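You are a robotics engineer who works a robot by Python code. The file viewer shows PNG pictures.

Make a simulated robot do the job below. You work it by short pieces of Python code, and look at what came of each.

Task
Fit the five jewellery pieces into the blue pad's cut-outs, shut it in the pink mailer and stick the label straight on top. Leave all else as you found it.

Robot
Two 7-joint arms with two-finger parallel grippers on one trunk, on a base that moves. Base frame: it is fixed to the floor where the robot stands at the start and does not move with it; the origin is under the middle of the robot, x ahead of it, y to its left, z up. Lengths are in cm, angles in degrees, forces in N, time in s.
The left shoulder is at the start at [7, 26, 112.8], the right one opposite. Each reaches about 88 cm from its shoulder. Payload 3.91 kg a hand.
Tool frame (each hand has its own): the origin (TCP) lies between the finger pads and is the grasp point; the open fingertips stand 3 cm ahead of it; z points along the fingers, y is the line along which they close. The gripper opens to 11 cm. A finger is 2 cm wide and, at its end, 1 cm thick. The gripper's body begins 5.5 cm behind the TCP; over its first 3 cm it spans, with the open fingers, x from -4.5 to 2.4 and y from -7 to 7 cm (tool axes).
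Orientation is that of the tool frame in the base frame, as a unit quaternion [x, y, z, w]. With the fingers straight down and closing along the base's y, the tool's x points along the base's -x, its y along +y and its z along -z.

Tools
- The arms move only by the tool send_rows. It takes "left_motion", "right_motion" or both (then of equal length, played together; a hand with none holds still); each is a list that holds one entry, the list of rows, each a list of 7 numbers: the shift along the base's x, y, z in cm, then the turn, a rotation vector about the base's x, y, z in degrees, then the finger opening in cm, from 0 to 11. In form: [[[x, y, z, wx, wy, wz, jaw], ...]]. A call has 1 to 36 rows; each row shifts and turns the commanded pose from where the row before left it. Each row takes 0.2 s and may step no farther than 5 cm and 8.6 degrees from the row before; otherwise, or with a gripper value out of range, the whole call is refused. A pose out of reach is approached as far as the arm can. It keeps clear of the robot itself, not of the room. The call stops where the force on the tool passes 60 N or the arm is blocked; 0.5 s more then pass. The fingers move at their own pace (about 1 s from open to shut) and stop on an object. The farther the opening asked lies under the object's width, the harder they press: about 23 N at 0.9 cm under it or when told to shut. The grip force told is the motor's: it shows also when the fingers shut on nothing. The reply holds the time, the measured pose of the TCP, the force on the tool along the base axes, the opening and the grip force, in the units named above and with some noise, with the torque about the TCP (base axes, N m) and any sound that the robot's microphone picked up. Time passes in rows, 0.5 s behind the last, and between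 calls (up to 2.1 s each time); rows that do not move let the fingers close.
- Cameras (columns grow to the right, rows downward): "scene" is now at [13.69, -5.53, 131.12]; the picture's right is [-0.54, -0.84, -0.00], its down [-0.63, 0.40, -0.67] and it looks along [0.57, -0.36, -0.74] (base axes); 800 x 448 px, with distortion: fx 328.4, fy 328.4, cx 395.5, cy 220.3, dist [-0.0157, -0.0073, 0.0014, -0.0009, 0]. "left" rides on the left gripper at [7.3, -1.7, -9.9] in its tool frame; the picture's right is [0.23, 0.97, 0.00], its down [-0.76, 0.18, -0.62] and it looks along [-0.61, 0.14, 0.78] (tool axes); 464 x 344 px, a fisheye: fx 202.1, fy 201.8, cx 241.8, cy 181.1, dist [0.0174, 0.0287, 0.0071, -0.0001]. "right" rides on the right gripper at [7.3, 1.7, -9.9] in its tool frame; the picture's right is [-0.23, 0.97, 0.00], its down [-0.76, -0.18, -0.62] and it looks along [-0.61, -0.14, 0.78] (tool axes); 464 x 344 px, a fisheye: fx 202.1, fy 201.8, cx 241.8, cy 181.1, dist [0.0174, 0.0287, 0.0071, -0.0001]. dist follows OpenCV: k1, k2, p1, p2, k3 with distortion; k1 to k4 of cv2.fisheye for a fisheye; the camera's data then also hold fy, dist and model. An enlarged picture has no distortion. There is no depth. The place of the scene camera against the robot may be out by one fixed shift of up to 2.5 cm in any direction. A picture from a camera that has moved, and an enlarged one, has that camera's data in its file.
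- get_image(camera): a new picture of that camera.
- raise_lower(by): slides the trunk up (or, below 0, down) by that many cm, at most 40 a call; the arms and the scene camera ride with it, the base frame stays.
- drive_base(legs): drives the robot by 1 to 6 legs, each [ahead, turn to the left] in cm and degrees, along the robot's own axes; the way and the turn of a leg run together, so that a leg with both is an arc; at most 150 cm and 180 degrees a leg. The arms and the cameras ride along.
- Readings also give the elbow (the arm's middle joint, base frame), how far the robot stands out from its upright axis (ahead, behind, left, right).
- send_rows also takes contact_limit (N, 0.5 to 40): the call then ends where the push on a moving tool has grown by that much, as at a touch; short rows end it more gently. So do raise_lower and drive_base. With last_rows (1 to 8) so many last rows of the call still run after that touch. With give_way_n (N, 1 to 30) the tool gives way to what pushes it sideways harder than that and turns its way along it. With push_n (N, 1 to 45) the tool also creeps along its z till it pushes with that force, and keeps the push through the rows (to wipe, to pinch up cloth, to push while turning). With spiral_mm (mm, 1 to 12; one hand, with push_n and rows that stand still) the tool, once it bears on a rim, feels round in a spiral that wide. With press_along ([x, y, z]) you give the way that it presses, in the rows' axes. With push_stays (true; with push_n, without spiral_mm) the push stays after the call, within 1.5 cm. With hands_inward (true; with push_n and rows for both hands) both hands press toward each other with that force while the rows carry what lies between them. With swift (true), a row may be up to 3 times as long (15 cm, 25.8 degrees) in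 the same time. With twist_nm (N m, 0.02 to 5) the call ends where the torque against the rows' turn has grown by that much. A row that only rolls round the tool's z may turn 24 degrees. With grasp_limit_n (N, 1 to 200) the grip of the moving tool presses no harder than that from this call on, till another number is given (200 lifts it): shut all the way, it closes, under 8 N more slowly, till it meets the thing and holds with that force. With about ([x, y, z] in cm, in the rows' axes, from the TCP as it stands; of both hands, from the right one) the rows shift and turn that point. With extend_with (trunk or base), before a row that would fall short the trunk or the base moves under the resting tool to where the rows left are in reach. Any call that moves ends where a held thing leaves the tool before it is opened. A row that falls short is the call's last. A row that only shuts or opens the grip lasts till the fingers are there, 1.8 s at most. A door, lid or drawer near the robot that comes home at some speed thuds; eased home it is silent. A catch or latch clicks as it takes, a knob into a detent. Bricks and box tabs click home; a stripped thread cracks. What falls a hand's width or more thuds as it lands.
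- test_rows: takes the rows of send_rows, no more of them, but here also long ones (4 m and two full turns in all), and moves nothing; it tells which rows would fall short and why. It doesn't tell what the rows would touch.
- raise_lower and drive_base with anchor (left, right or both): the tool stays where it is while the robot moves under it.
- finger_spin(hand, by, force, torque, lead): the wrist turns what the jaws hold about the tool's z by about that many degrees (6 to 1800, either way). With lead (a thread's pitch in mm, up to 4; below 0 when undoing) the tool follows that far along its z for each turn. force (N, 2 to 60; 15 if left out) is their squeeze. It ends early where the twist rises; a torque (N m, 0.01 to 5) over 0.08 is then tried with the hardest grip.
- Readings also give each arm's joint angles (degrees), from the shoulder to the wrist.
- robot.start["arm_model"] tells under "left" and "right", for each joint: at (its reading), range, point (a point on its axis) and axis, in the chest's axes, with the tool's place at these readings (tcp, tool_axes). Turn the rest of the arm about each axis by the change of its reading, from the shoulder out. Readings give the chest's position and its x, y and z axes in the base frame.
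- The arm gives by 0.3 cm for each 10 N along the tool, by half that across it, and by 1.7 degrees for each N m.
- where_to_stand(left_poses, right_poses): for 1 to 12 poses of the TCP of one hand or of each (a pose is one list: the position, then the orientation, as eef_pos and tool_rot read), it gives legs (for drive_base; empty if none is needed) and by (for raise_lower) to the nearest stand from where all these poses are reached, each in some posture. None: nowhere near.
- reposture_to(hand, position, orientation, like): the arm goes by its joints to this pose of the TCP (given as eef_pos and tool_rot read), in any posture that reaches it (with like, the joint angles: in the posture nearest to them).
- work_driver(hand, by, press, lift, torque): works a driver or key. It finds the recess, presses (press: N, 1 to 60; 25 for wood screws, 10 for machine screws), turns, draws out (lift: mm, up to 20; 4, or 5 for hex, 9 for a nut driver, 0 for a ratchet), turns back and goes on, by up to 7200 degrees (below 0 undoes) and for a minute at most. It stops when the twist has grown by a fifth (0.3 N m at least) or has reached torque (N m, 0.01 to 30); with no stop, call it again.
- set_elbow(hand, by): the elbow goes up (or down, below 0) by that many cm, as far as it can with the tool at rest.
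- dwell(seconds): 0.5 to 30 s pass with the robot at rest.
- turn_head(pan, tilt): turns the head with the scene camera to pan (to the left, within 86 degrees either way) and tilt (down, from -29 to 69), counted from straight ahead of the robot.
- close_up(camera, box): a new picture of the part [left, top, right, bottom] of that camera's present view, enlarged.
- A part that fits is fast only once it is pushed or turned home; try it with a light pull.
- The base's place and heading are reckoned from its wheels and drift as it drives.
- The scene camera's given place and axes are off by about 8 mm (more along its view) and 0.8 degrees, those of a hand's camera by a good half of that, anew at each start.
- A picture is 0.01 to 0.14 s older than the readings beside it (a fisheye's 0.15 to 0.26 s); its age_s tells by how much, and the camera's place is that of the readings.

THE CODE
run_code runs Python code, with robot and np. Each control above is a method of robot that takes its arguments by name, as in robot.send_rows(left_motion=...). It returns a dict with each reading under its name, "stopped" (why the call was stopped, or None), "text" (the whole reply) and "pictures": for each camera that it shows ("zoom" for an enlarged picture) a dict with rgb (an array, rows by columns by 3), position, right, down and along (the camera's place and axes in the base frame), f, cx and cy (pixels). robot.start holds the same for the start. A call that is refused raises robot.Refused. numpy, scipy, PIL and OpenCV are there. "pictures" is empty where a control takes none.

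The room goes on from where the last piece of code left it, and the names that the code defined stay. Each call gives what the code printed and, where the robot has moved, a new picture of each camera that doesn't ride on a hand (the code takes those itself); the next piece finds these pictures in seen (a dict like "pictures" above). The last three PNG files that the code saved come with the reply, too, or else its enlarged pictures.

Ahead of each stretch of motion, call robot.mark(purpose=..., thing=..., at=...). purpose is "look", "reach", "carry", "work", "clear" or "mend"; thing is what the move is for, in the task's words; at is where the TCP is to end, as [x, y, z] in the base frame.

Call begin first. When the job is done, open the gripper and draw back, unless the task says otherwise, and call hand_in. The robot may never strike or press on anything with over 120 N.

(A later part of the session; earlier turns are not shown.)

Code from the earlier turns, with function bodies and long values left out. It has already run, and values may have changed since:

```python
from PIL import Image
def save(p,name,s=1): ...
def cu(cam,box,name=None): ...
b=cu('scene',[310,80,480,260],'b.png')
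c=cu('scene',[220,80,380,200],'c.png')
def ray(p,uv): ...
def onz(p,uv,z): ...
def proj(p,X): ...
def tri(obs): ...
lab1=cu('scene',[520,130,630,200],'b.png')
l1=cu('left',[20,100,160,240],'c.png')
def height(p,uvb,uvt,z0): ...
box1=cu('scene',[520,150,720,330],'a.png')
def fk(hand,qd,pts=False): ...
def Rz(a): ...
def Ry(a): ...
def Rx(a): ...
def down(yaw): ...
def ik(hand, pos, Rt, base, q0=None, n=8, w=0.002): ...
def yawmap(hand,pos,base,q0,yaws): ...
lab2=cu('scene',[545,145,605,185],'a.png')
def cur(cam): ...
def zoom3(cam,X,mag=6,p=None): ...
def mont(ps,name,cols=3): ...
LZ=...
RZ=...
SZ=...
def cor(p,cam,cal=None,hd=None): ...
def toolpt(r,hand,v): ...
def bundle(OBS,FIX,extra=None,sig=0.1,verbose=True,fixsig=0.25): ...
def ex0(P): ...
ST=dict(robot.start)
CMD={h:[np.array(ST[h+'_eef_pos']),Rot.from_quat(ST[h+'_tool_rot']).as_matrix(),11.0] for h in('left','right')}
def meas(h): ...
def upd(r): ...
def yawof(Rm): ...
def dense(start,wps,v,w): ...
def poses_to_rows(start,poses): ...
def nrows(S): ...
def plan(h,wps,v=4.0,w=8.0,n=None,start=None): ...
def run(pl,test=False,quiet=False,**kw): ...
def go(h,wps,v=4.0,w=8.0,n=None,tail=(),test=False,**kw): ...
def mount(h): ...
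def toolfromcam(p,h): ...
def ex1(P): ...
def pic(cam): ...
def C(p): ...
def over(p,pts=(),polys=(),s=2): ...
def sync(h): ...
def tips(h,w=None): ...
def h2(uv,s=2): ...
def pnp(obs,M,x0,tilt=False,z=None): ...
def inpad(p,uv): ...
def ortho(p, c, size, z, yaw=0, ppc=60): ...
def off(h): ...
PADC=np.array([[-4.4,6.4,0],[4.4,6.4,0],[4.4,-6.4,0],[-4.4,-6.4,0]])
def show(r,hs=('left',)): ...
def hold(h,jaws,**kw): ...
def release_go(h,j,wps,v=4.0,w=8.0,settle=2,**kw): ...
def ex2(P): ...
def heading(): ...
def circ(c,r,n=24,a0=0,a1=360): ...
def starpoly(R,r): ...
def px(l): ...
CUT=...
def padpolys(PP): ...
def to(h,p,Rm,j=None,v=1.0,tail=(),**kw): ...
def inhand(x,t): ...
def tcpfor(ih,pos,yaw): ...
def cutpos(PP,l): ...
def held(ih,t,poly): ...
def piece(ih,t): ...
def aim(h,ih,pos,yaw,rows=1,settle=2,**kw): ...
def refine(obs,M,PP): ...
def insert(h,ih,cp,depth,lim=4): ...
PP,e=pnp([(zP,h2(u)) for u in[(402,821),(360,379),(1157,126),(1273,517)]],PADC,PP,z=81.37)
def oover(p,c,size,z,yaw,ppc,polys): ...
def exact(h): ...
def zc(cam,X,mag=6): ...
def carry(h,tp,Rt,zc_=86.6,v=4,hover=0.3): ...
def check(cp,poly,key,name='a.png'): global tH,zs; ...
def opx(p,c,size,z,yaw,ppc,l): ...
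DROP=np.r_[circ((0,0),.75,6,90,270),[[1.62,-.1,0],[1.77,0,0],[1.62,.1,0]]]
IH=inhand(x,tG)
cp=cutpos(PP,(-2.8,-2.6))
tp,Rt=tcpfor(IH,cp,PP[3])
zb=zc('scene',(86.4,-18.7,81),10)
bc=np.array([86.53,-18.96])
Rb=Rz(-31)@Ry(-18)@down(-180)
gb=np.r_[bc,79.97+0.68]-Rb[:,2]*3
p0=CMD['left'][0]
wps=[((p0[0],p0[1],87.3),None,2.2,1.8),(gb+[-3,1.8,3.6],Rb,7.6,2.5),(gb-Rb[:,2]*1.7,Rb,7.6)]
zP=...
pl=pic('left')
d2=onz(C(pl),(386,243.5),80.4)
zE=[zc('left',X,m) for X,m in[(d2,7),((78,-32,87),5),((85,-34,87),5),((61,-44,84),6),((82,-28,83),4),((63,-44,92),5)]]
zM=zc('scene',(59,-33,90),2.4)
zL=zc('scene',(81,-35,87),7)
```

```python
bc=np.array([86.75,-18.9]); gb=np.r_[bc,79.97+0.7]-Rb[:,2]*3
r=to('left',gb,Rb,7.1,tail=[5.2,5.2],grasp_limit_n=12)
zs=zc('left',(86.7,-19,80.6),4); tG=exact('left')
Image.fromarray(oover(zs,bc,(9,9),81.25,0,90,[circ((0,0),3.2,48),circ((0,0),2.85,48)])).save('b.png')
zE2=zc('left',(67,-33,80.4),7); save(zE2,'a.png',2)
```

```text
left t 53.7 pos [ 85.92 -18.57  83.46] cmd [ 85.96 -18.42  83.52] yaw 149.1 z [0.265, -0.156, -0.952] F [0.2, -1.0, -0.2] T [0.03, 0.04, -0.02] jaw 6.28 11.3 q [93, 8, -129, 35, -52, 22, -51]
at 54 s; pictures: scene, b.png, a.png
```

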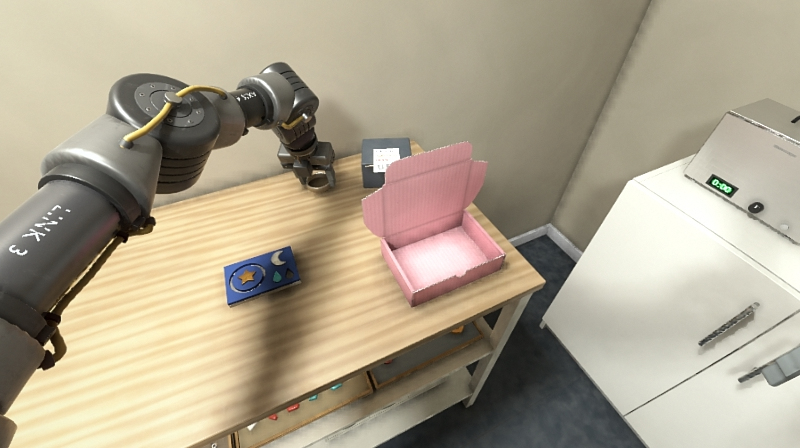

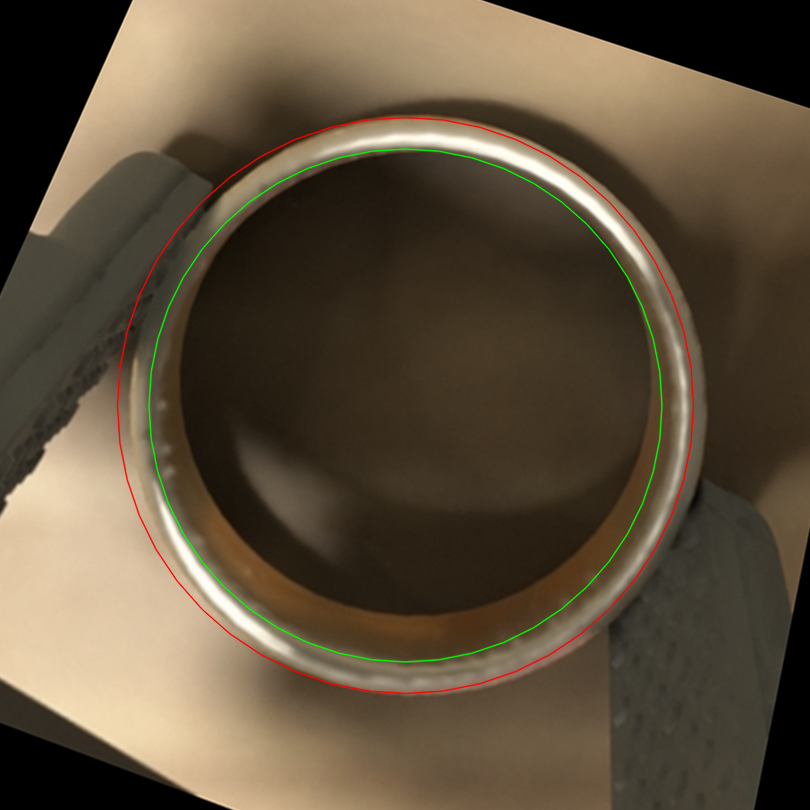

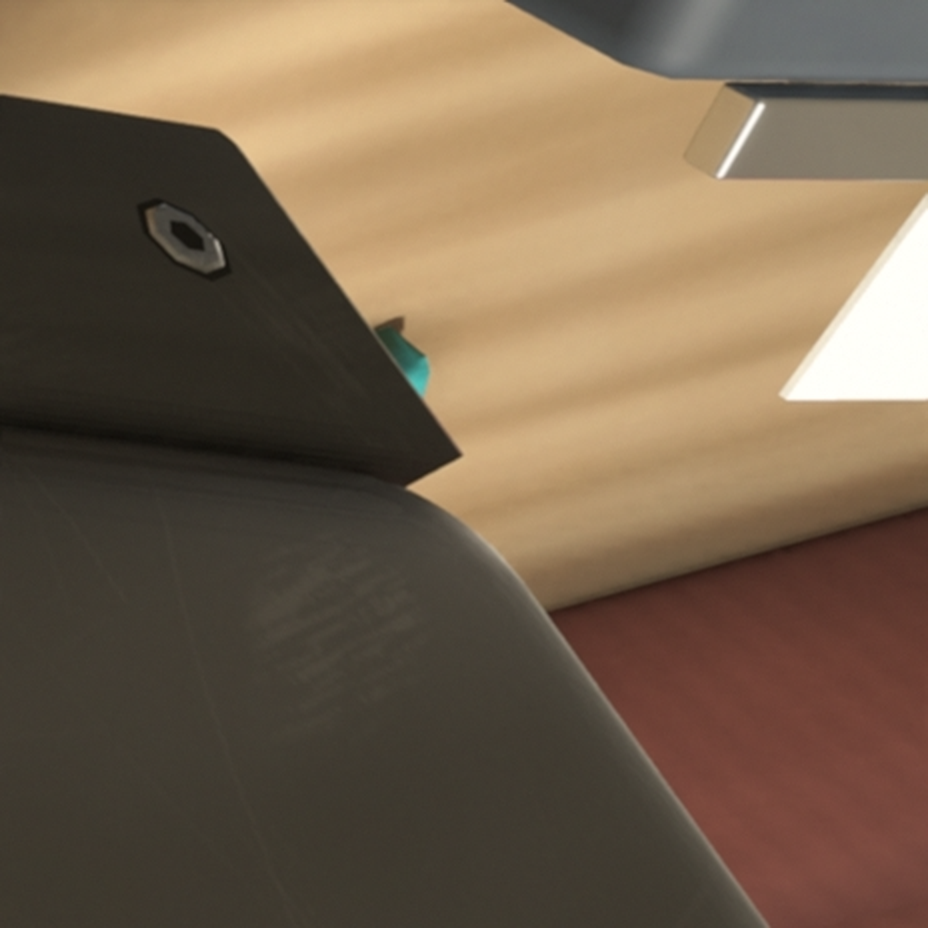

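```python
IH=inhand(np.array([86.72,-19.03,79.97,0]),tG); cp=cutpos(PP,(0,2.5)); tp,Rt=tcpfor(IH,cp,0);print(tp)
robot.mark(purpose='carry',thing='bangle jewellery piece',at=[float(v) for v in tp-[0,0,.3]])
p0=CMD['left'][0]; mid=p0+(tp-p0)*0.66; mid[2]=87.2
if 'every' in go('left',[((p0[0],p0[1],87.2),None,None,2.5),((tp[0],tp[1],87.2),Rt,None),(tp,Rt,None)],test=True):
    r=go('left',[((p0[0]-.6,p0[1]+.5,87.2),None,None,3),(mid,Rt,None)],tail=[5.2]*2)
    save(pic('left'),'a.png',2)
    zF=[zc('left',X,m) for X,m in[((67,-33,80.4),10),((63,-24,94),4),((66,-35,100),4),((78,-33,87),5),((60,-25,84),5),((63,-45,94),6)]]
    mont(zF,'b.png')
```

```text
[63.19  1.19 84.86]
11 rows: every row is in reach
left t 56.0 pos [70.82 -5.71 87.38] cmd [70.93 -5.48 87.2 ] yaw 149.1 z [0.263, -0.157, -0.952] F [0.1, -0.3, -0.4] T [0.0, 0.01, -0.02] jaw 6.28 11.5 q [107, 39, -118, 106, -63, -8, -25]
b.png tile 500 500
at 56 s; pictures: scene, a.png, b.png
```

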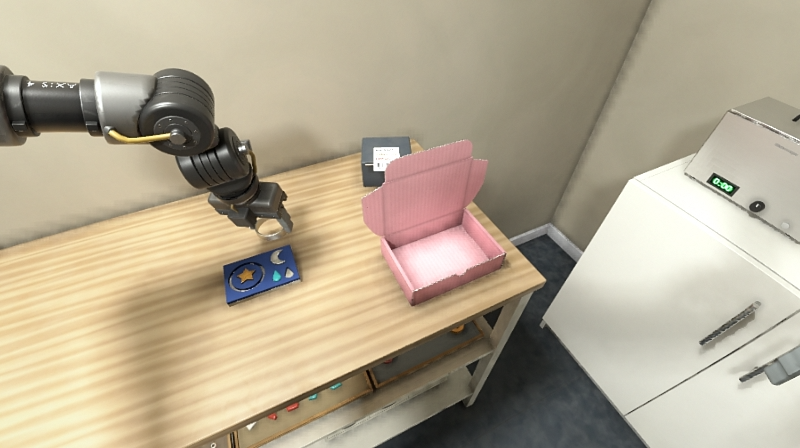

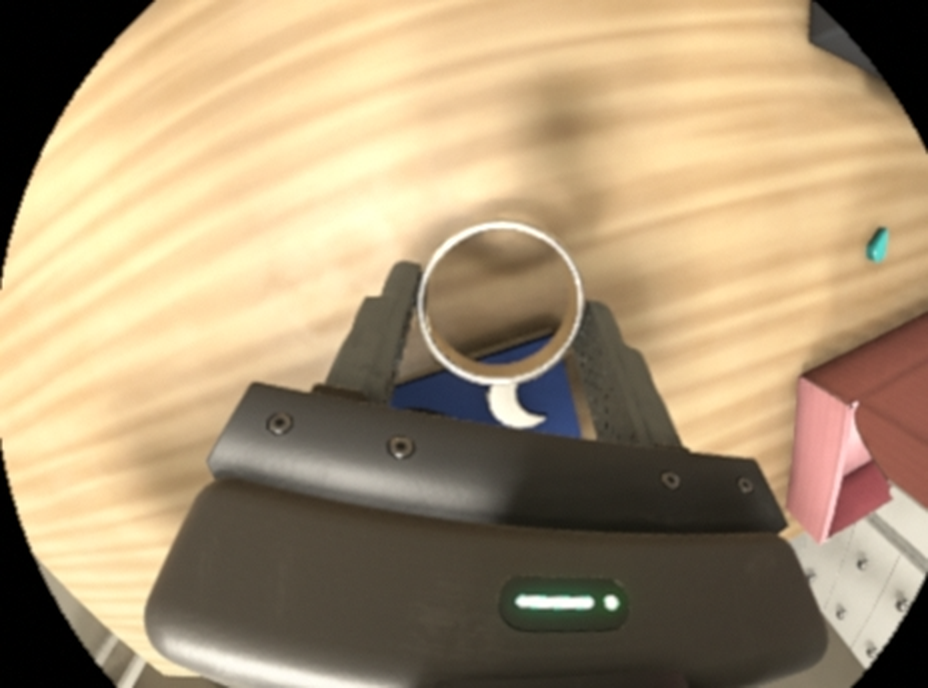

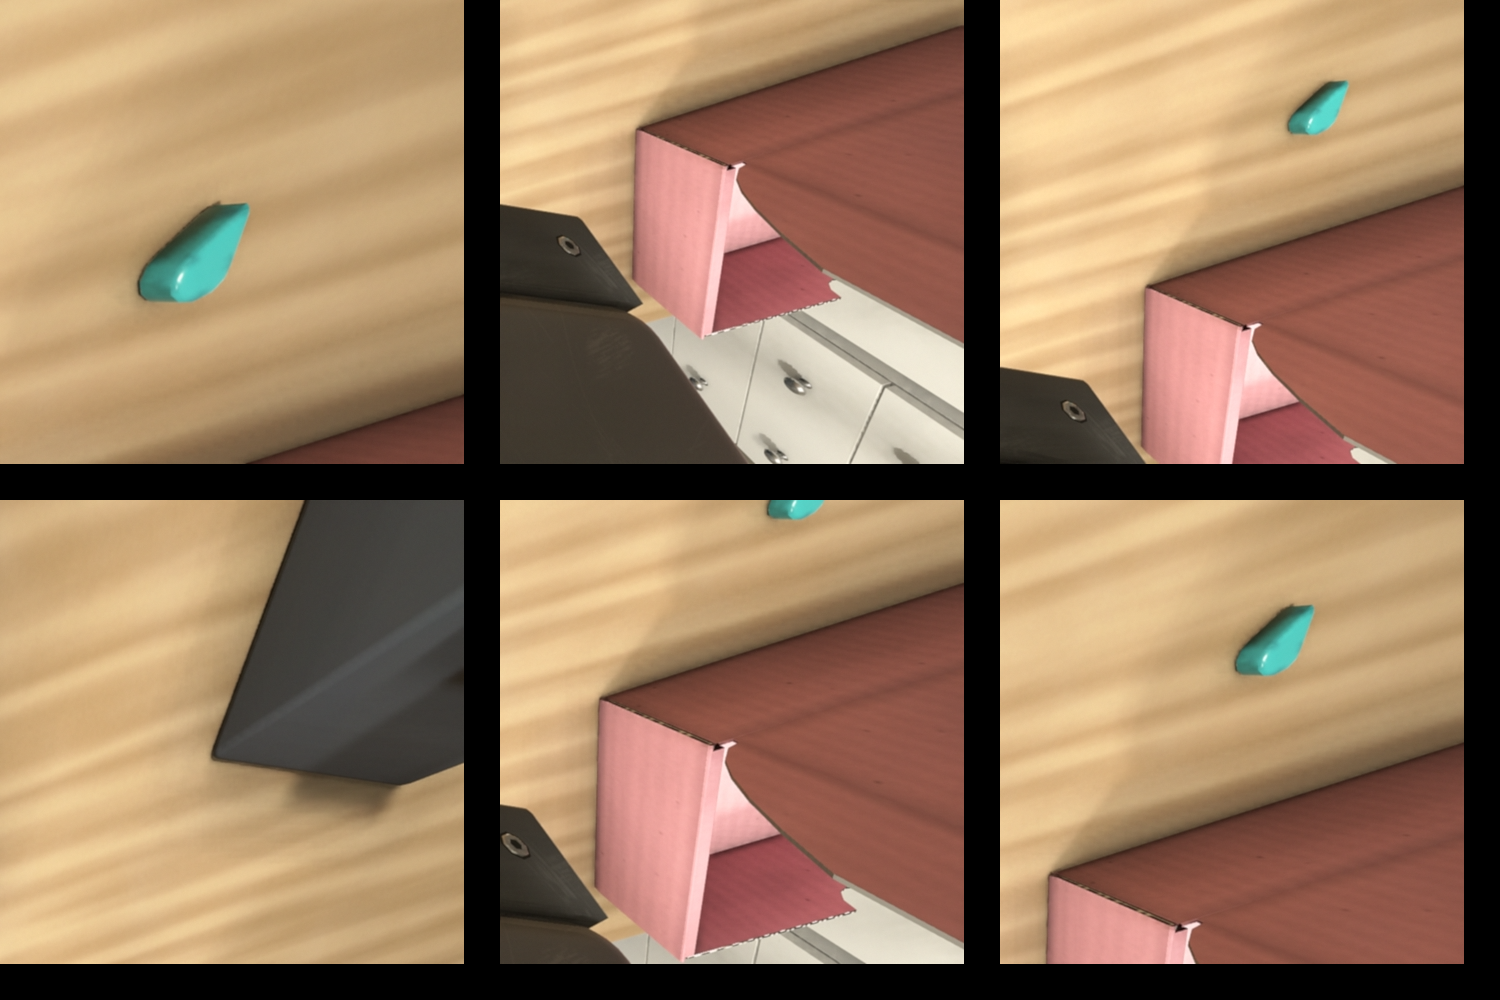

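```python
r=go('left',[((tp[0]+.3,tp[1]-.2,87.0),Rt,None,1.5),(tp+[0.05,0.12,.25],Rt,None)],tail=[5.2]*3)
zs=zc('left',cp,3.6); tH=exact('left'); print(piece(IH,tH)[0]-cp)
RING=[circ((0,0),3.2,48),circ((0,0),2.85,48)]
im=over(zs,polys=[padpolys(PP)[2],held(IH,tH,RING[1]),padpolys(PP)[6],held(IH,tH,RING[0]+[0,0,1.28]),padpolys(PP)[0]]);Image.fromarray(np.clip(255*(im/255.)**.7,0,255).astype(np.uint8)).save('a.png')
zP=zc('scene',cp,8);Image.fromarray(over(zP,polys=[padpolys(PP)[1],held(IH,tH,RING[0]),padpolys(PP)[6]])).save('b.png')
Image.fromarray(ortho(zF[0],(66.7,-32.5),(5,5),80.57,0,120)).save('c.png')
```

```text
left t 57.6 pos [63.15  1.07 85.05] cmd [63.24  1.31 85.11] yaw 149.1 z [0.261, -0.157, -0.952] F [-0.3, 0.1, -0.8] T [0.02, -0.01, 0.02] jaw 6.28 11.4 q [107, 48, -120, 128, -65, -19, -15]
[-0.05 -0.12  0.19]
at 58 s; pictures: scene, a.png, b.png, c.png
```

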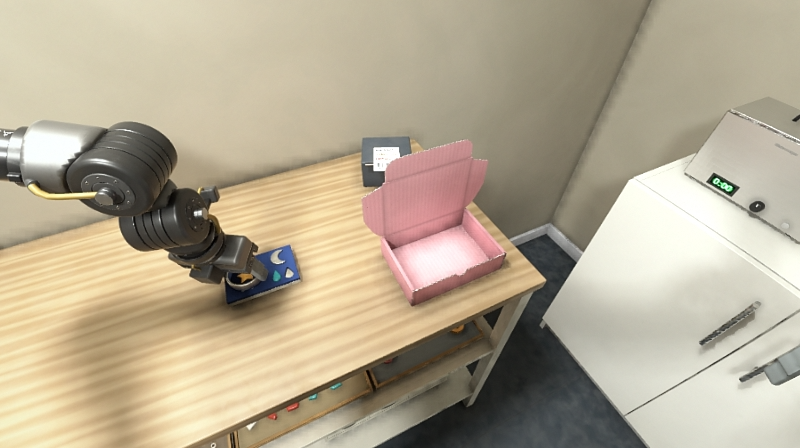

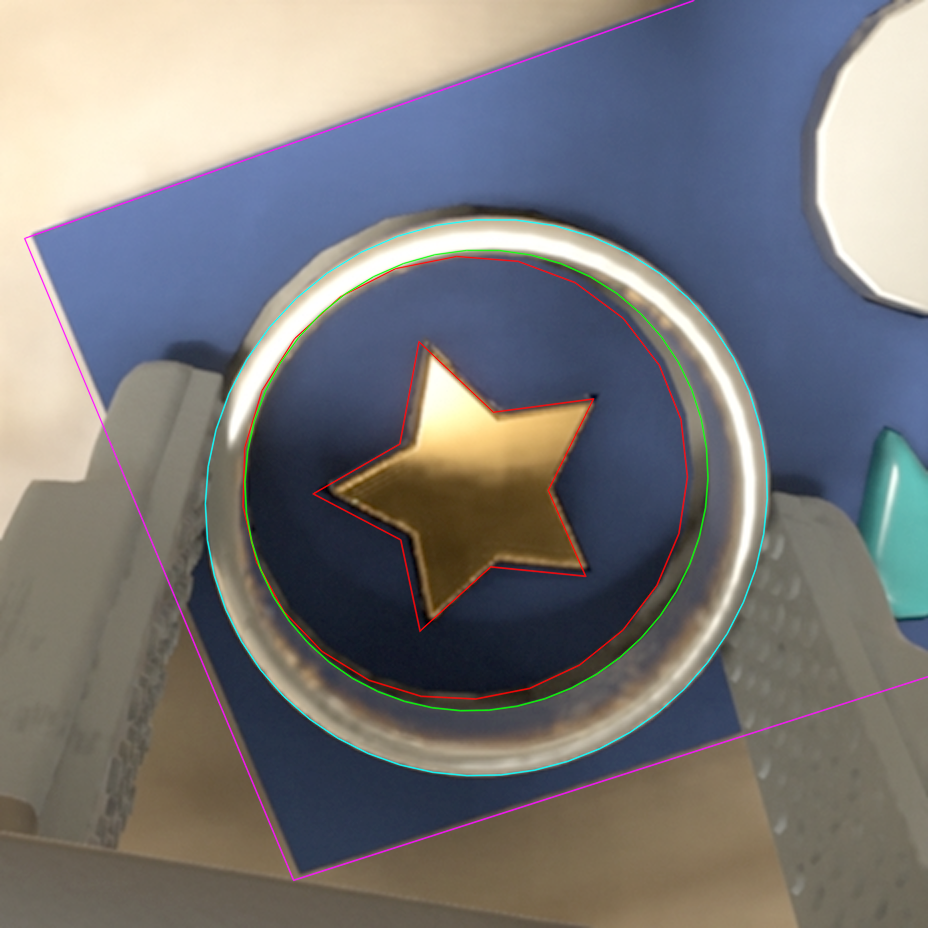

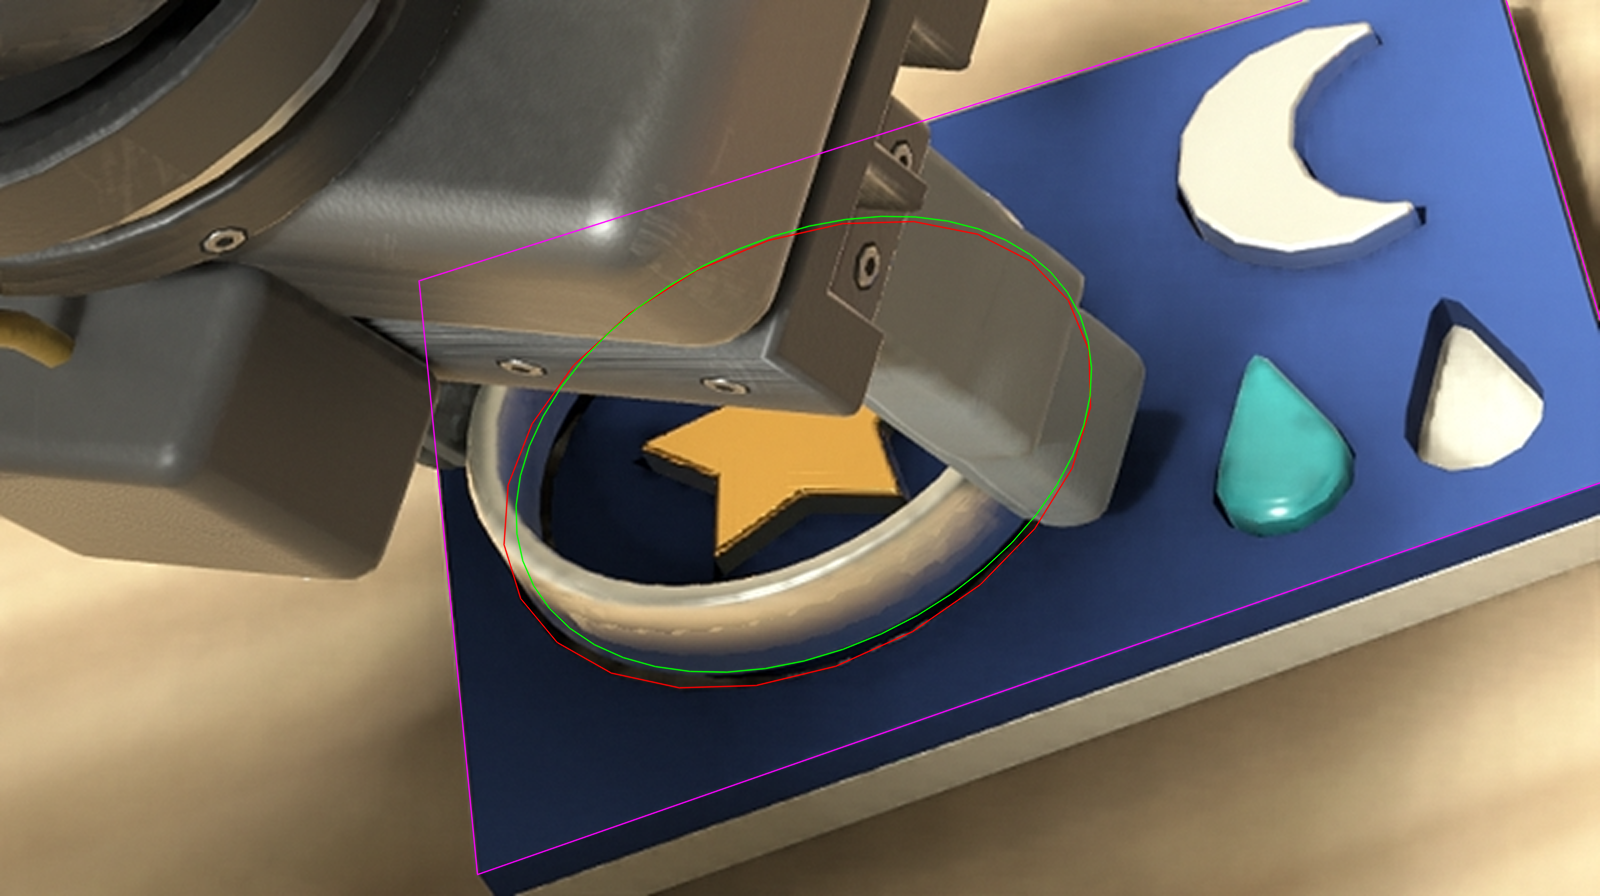

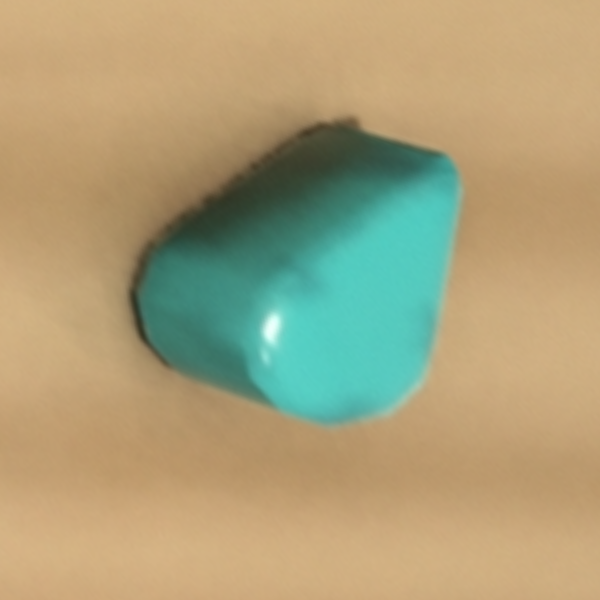

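```python
Pq=refine([(zs,h2(u)) for u in[(33,236),(301,873),(598,395),(590,572),(425,339)]],[PADC[1],PADC[0],CUT['star'][8],CUT['star'][6],CUT['star'][0]],PP)
robot.mark(purpose='work',thing='bangle jewellery piece',at=[float(v) for v in tp-[0,0,.3]])
cq=cutpos(Pq,(0,2.5)); r=insert('left',IH,cq,0.33)
zs=zc('left',cp,3.6); tH=exact('left')
im=over(zs,polys=[held(IH,tH,RING[0]+[0,0,1.28])]);Image.fromarray(np.clip(255*(im/255.)**.7,0,255).astype(np.uint8)).save('a.png')
zP=zc('scene',cp,8);save(zP,'b.png')
```

```text
pad [63.98 -1.86 81.37 -0.44]
shift [ 0.06  0.03 -0.19]
left t 59.0 pos [63.18  1.31 84.54] cmd [63.22  1.09 84.53] yaw 149.0 z [0.264, -0.157, -0.952] F [0.3, 0.3, 0.2] T [-0.05, 0.01, 0.0] jaw 6.28 11.6 q [106, 48, -120, 128, -64, -20, -15]
   piece vs cut-out [-0.03  0.22 -0.31]
at 59 s; pictures: scene, a.png, b.png
```

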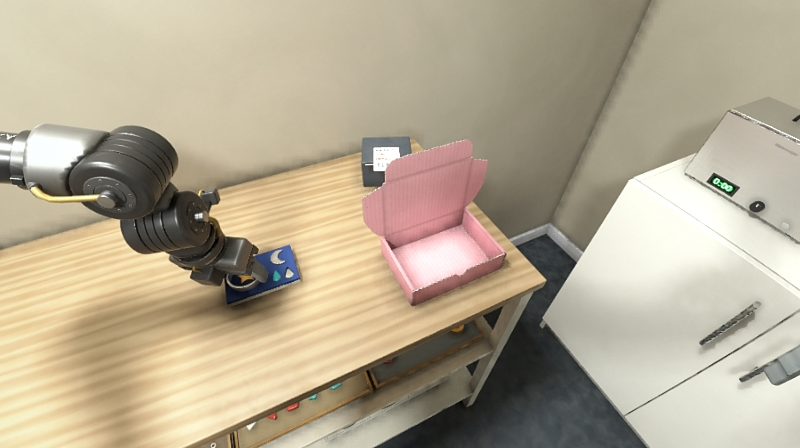

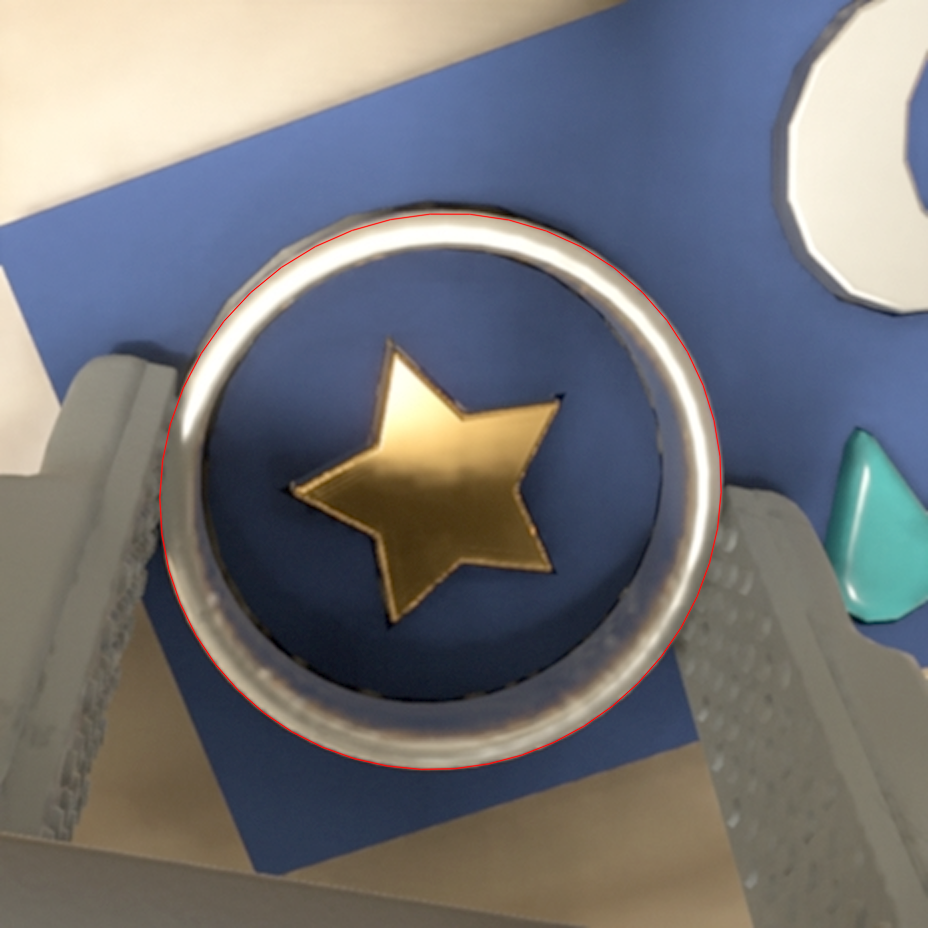

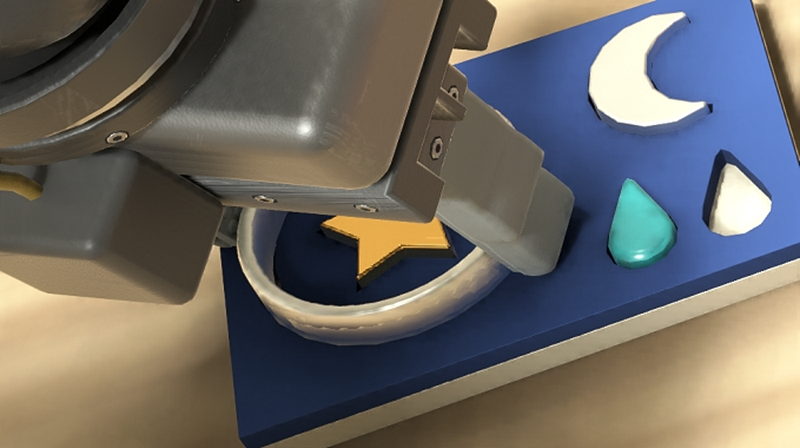

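```python
for p,c_ in[(b,'scene'),(box1,'scene'),(l1,'left'),(lab1,'scene'),(lab2,'scene'),(c,'scene')]+[(p,'left') for p in LZ]+[(p,'right') for p in RZ]+[(p,'scene') for p in SZ]: p['cam']=c_
def T3(*ob): X,e=tri([(C(p),u) for p,u in ob]); return X,e.round(2)
print('lid TL',T3((zM,h2((605,347))),(LZ[5],(132,23)),(box1,(283,88))))
print('wing L top',T3((zM,h2((505,420))),(LZ[5],(311,20)),(RZ[5],(334,366))))
print('wing L mid',T3((zM,h2((516,527))),(zF[4],(332,375)),(RZ[5],(215,248))))
print('back-left top',T3((zM,h2((596,602))),(zF[4],(217,248))),'bottom',onz(C(zF[4]),(101,198),79.97),'FL bottom',onz(C(zF[4]),(95,385),79.97),'BR bottom',onz(C(zE[1]),(240,345),79.97))
print('front-left top',T3((zM,h2((746,853))),(zF[4],(184,459))),'back-right top',T3((zM,h2((1002,465))),(zE[1],(363,424))))
def ony(p,uv,y): pc=C(p); d=ray(pc,uv); return pc['position']+d*(y-pc['position'][1])/d[1]
print('hinge',onz(C(zM),[h2((609,596)),h2((990,463))],84.75),'lid TR',ony(zM,h2((1029,223)),-43.0))
print('flap L side',ony(zM,h2((616,342)),-25.3),ony(zM,h2((614,296)),-25.3),T3((zL,h2((781,712))),(lab2,(484,329))),'flap R',ony(zM,h2((1030,172)),-42.6))
print('label',T3((zL,h2((632,679))),(zE[1],(156,283))),T3((zL,h2((631,353))),(zE[2],(304,273))))
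zl=T3((zL,h2((632,679))),(zE[1],(156,283)))[0][2]
print(onz(C(zE[1]),(326,285),zl),onz(C(zL),[h2((978,343)),h2((512,590)),h2((455,560)),h2((470,212)),h2((1125,193))],zl),onz(C(zF[3]),[(212,257),(402,286)],79.97))
zN=[zc('scene',X,m) for X,m in[((63,-24,96),6),((63,-44,96),6),((60,-24,86),7),((60,-44,86),7)]]; mont(zN,'a.png',2)
```

```text
lid TL (array([ 59.69, -25.38,  97.37]), array([0.06, 0.02, 0.06]))
wing L top (array([ 59.43, -21.32,  95.78]), array([0.13, 0.11, 0.06]))
wing L mid (array([ 59.3 , -21.44,  90.46]), array([0.08, 0.18, 0.21]))
back-left top (array([ 59.37, -24.49,  85.02]), array([0.17, 0.17])) bottom [ 59.28 -24.86  79.97] FL bottom [ 46.04 -24.87  79.97] BR bottom [ 59.55 -43.83  79.97]
front-left top (array([ 46.35, -24.61,  84.96]), array([0.05, 0.05])) back-right top (array([ 59.45, -43.84,  84.6 ]), array([0.08, 0.08]))
hinge [[ 59.52 -25.02  84.75]
 [ 59.59 -43.23  84.75]] lid TR [ 59.74 -43.    97.33]
flap L side [ 58.38 -25.3   98.66] [ 58.4  -25.3  100.58] (array([ 60.18, -26.  ,  98.99]), array([0.03, 0.03])) flap R [ 59.74 -42.6   99.71]
label (array([ 76.18, -29.98,  87.24]), array([0.06, 0.06])) (array([ 84.57, -33.35,  87.4 ]), array([0.03, 0.03]))
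[ 73.86 -35.67  87.24] [[ 82.45 -39.    87.24]
 [ 79.17 -29.03  87.24]
 [ 80.35 -28.48  87.24]
 [ 90.25 -32.47  87.24]
 [ 85.72 -43.48  87.24]] [[ 80.38 -29.03  79.97]
 [ 75.91 -40.    79.97]]
a.png tile 800 500
at 59 s; pictures: a.png
```

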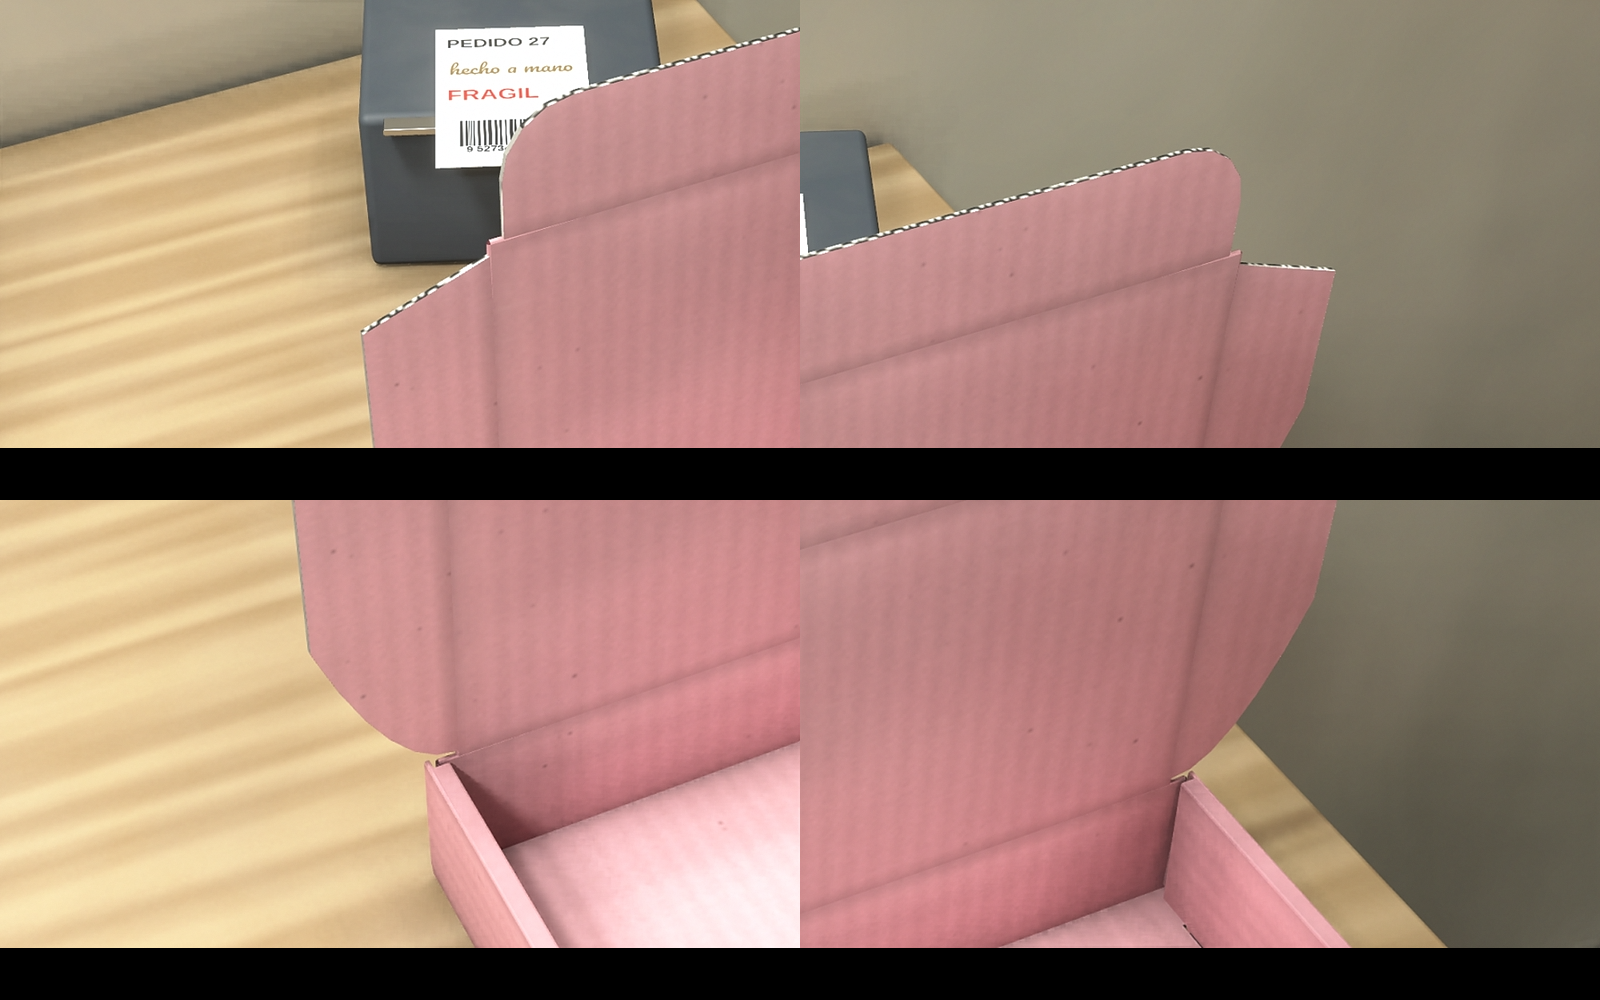

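```python
dc=np.array([66.41,-32.83]); yd=-32.6; Rd=down(yd-180)
p0=CMD['left'][0]
wps=[((p0[0]-.5,p0[1]+.3,87.6),None,7.0,1.8),((70,-14,87.3),Rd,2.8,6),((68.6,-30,86),Rd,2.8,3),((dc[0]+.5,dc[1],84.6),Rd,2.8)]
go('left',wps+[((dc[0]+.15,dc[1]-.1,83.2),Rd,2.2)],test=True)
def basenow(): a_=ST['chest axes'][0]; return (*ST['chest position'],np.degrees(np.arctan2(a_[1],a_[0])))
B=basenow(); q=ST['left_joint angles']
for p,Rm,j in plan('left',wps)[3::2]+[((dc[0]+.15,dc[1]-.1,83.2),Rd,2)]:
    e,q=ik('left',p,Rm,B,q0=q,n=1); P=fk('left',q,True)[2]@Rz(B[3]).T+B[:3]; print(np.array(p),round(e,2),q.round(0),P[3],P[4],P[5])
zH=zc('scene',(57,4,100),2.6); 
P=fk('left',ST['left_joint angles'],True)[2]@Rz(B[3]).T+B[:3]; t,Rt=exact('left')
Image.fromarray(over(zH,P[3:],[circ((0,0),4.5)@Rt.T+t-Rt[:,2]*z for z in(12,15,19)]+[np.array([[2.4,5.7,-7.5],[-2.4,5.7,-7.5],[-2.4,-5.7,-7.5],[2.4,-5.7,-7.5]])@Rt.T+t])).save('a.png')
```

```text
12 rows: every row is in reach
[66.68 -6.99 87.44] 0.0 [ 107.   34. -117.  106.  -67.    2.  -21.] [ 63.    17.24 121.24] [ 63.28  -4.99 113.89] [ 64.42  -5.59 106.25]
[ 69.25 -14.24  87.2 ] 0.0 [ 105.   20. -118.   82.  -68.   15.  -30.] [ 62.     8.05 120.66] [ 66.61 -13.8  113.62] [ 68.83 -13.97 106.19]
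[ 69.31 -21.91  86.66] 0.0 [ 102.    6. -122.   62.  -68.   25.  -35.] [ 58.85  -0.75 119.23] [ 66.09 -22.04 112.7 ] [ 69.32 -21.91 105.66]
[ 68.41 -29.52  85.85] 0.0 [  99.  -12. -137.   38.  -62.   43.  -35.] [ 52.63  -9.66 116.4 ] [ 63.15 -29.74 110.53] [ 68.42 -29.51 104.85]
[ 66.91 -32.83  84.6 ] 0.12 [  95.  -19. -147.   28.  -58.   52.  -32.] [ 49.31 -12.79 113.35] [ 60.7  -32.63 108.34] [ 66.84 -32.71 103.61]
[ 66.56 -32.93  83.2 ] 0.09 [  93.  -20. -147.   27.  -57.   51.  -32.] [ 49.14 -12.93 112.38] [ 60.46 -32.72 107.04] [ 66.51 -32.84 102.21]
at 59 s; pictures: scene, a.png
```

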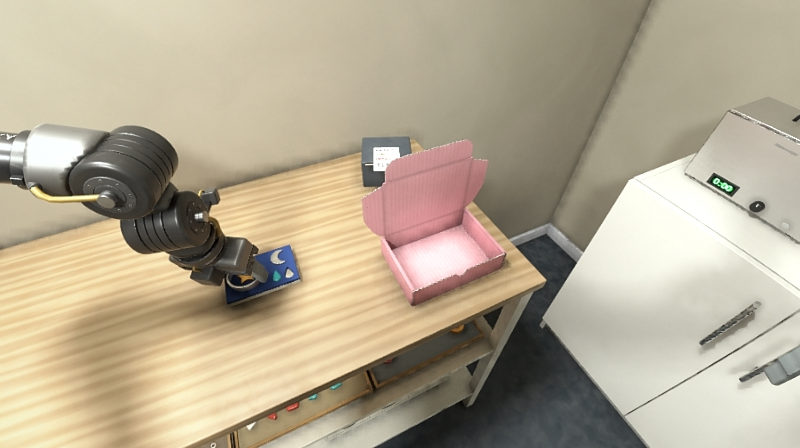

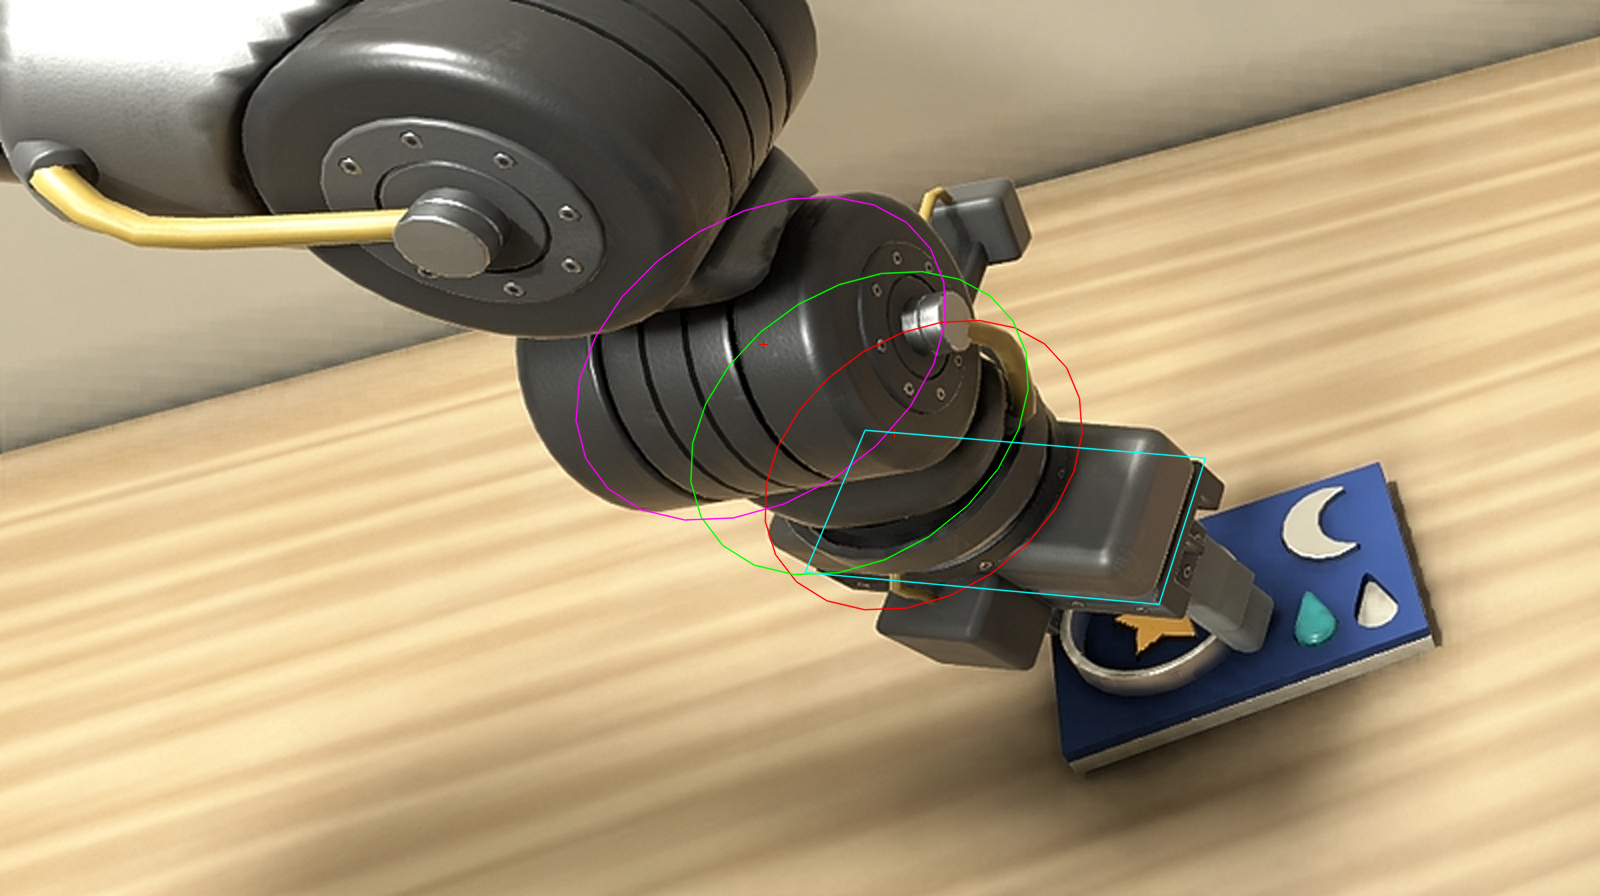

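```python
robot.mark(purpose='clear',thing='bangle jewellery piece',at=[63.2,1.2,84.5])
hold('left',[7.1],quiet=True)
robot.mark(purpose='reach',thing='second drop jewellery piece',at=[66.5,-32.9,83.2])
p0=CMD['left'][0]
r=go('left',[((p0[0],p0[1],87.8),None,7.1,1.8),((66,-5,88),Rz(-31)@Ry(-6)@down(-180),2.8)])
r=upd(robot.drive_base(legs=[[3.3,-3]])); print(r['text']); sync('left');sync('right')
zP=zc('scene',PP[:3],6); zM2=zc('scene',(55,-33,88),2.4)
BOXT=np.array([[46.33,-24.6,84.75],[59.45,-24.6,84.75],[59.5,-43.85,84.75],[46.4,-43.85,84.75]])
Image.fromarray(over(zP,polys=[padpolys(PP)[k] for k in(5,6)]+[RING[0]+cutpos(PP,(0,2.5))+[0,0,.68]])).save('a.png');Image.fromarray(over(zM2,polys=[BOXT])).save('b.png')
```

```text
left t 61.1 pos [66.01 -5.04 88.04] cmd [66. -5. 88.] yaw 149.2 z [0.09, -0.053, -0.995] F [0.1, 0.5, -0.4] T [-0.03, 0.04, -0.02] jaw 4.28 0.0 q [109, 36, -118, 108, -68, 4, -20]
time: 63.0
left_eef_pos: [68.31, -9.62, 88.05]
left_tool_rot: [0.956, -0.29, 0.049, 0.016]
left_wrist_force: [-0.5, 0.2, 0.4]
left_torque: [0.01, 0.0, 0.01]
left_gripper_width: 2.77
left_finger_force: 0.2
left_joint angles: [109.2, 35.9, -117.9, 108.3, -67.6, 4.1, -20.0]
left_elbow: [66.4, 13.98, 121.93]
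right_eef_pos: [9.76, -64.23, 93.45]
right_tool_rot: [0.286, 0.958, -0.001, 0.0]
right_wrist_force: [0.0, -1.0, 0.6]
right_torque: [0.0, 0.0, 0.03]
right_gripper_width: 10.99
right_finger_force: 0.0
right_joint angles: [-11.1, 117.8, -0.8, 127.2, -63.2, 13.9, 133.1]
right_elbow: [-11.76, -60.65, 129.26]
trunk travel left (down, up): [-63.8, 30.2]
robot x, y, heading: [9.27, -3.4, -33.2]
stands out: [61.5, 28.4, 53.7, 67.8]
chest position: [9.51, -3.41, 112.77]
chest axes: [[0.8366, -0.5478, 0.0008], [0.5478, 0.8366, -0.0004], [-0.0005, 0.0008, 1.0]]
head pan, tilt: [4.9, 45.0]
at 63 s; pictures: scene, a.png, b.png
```

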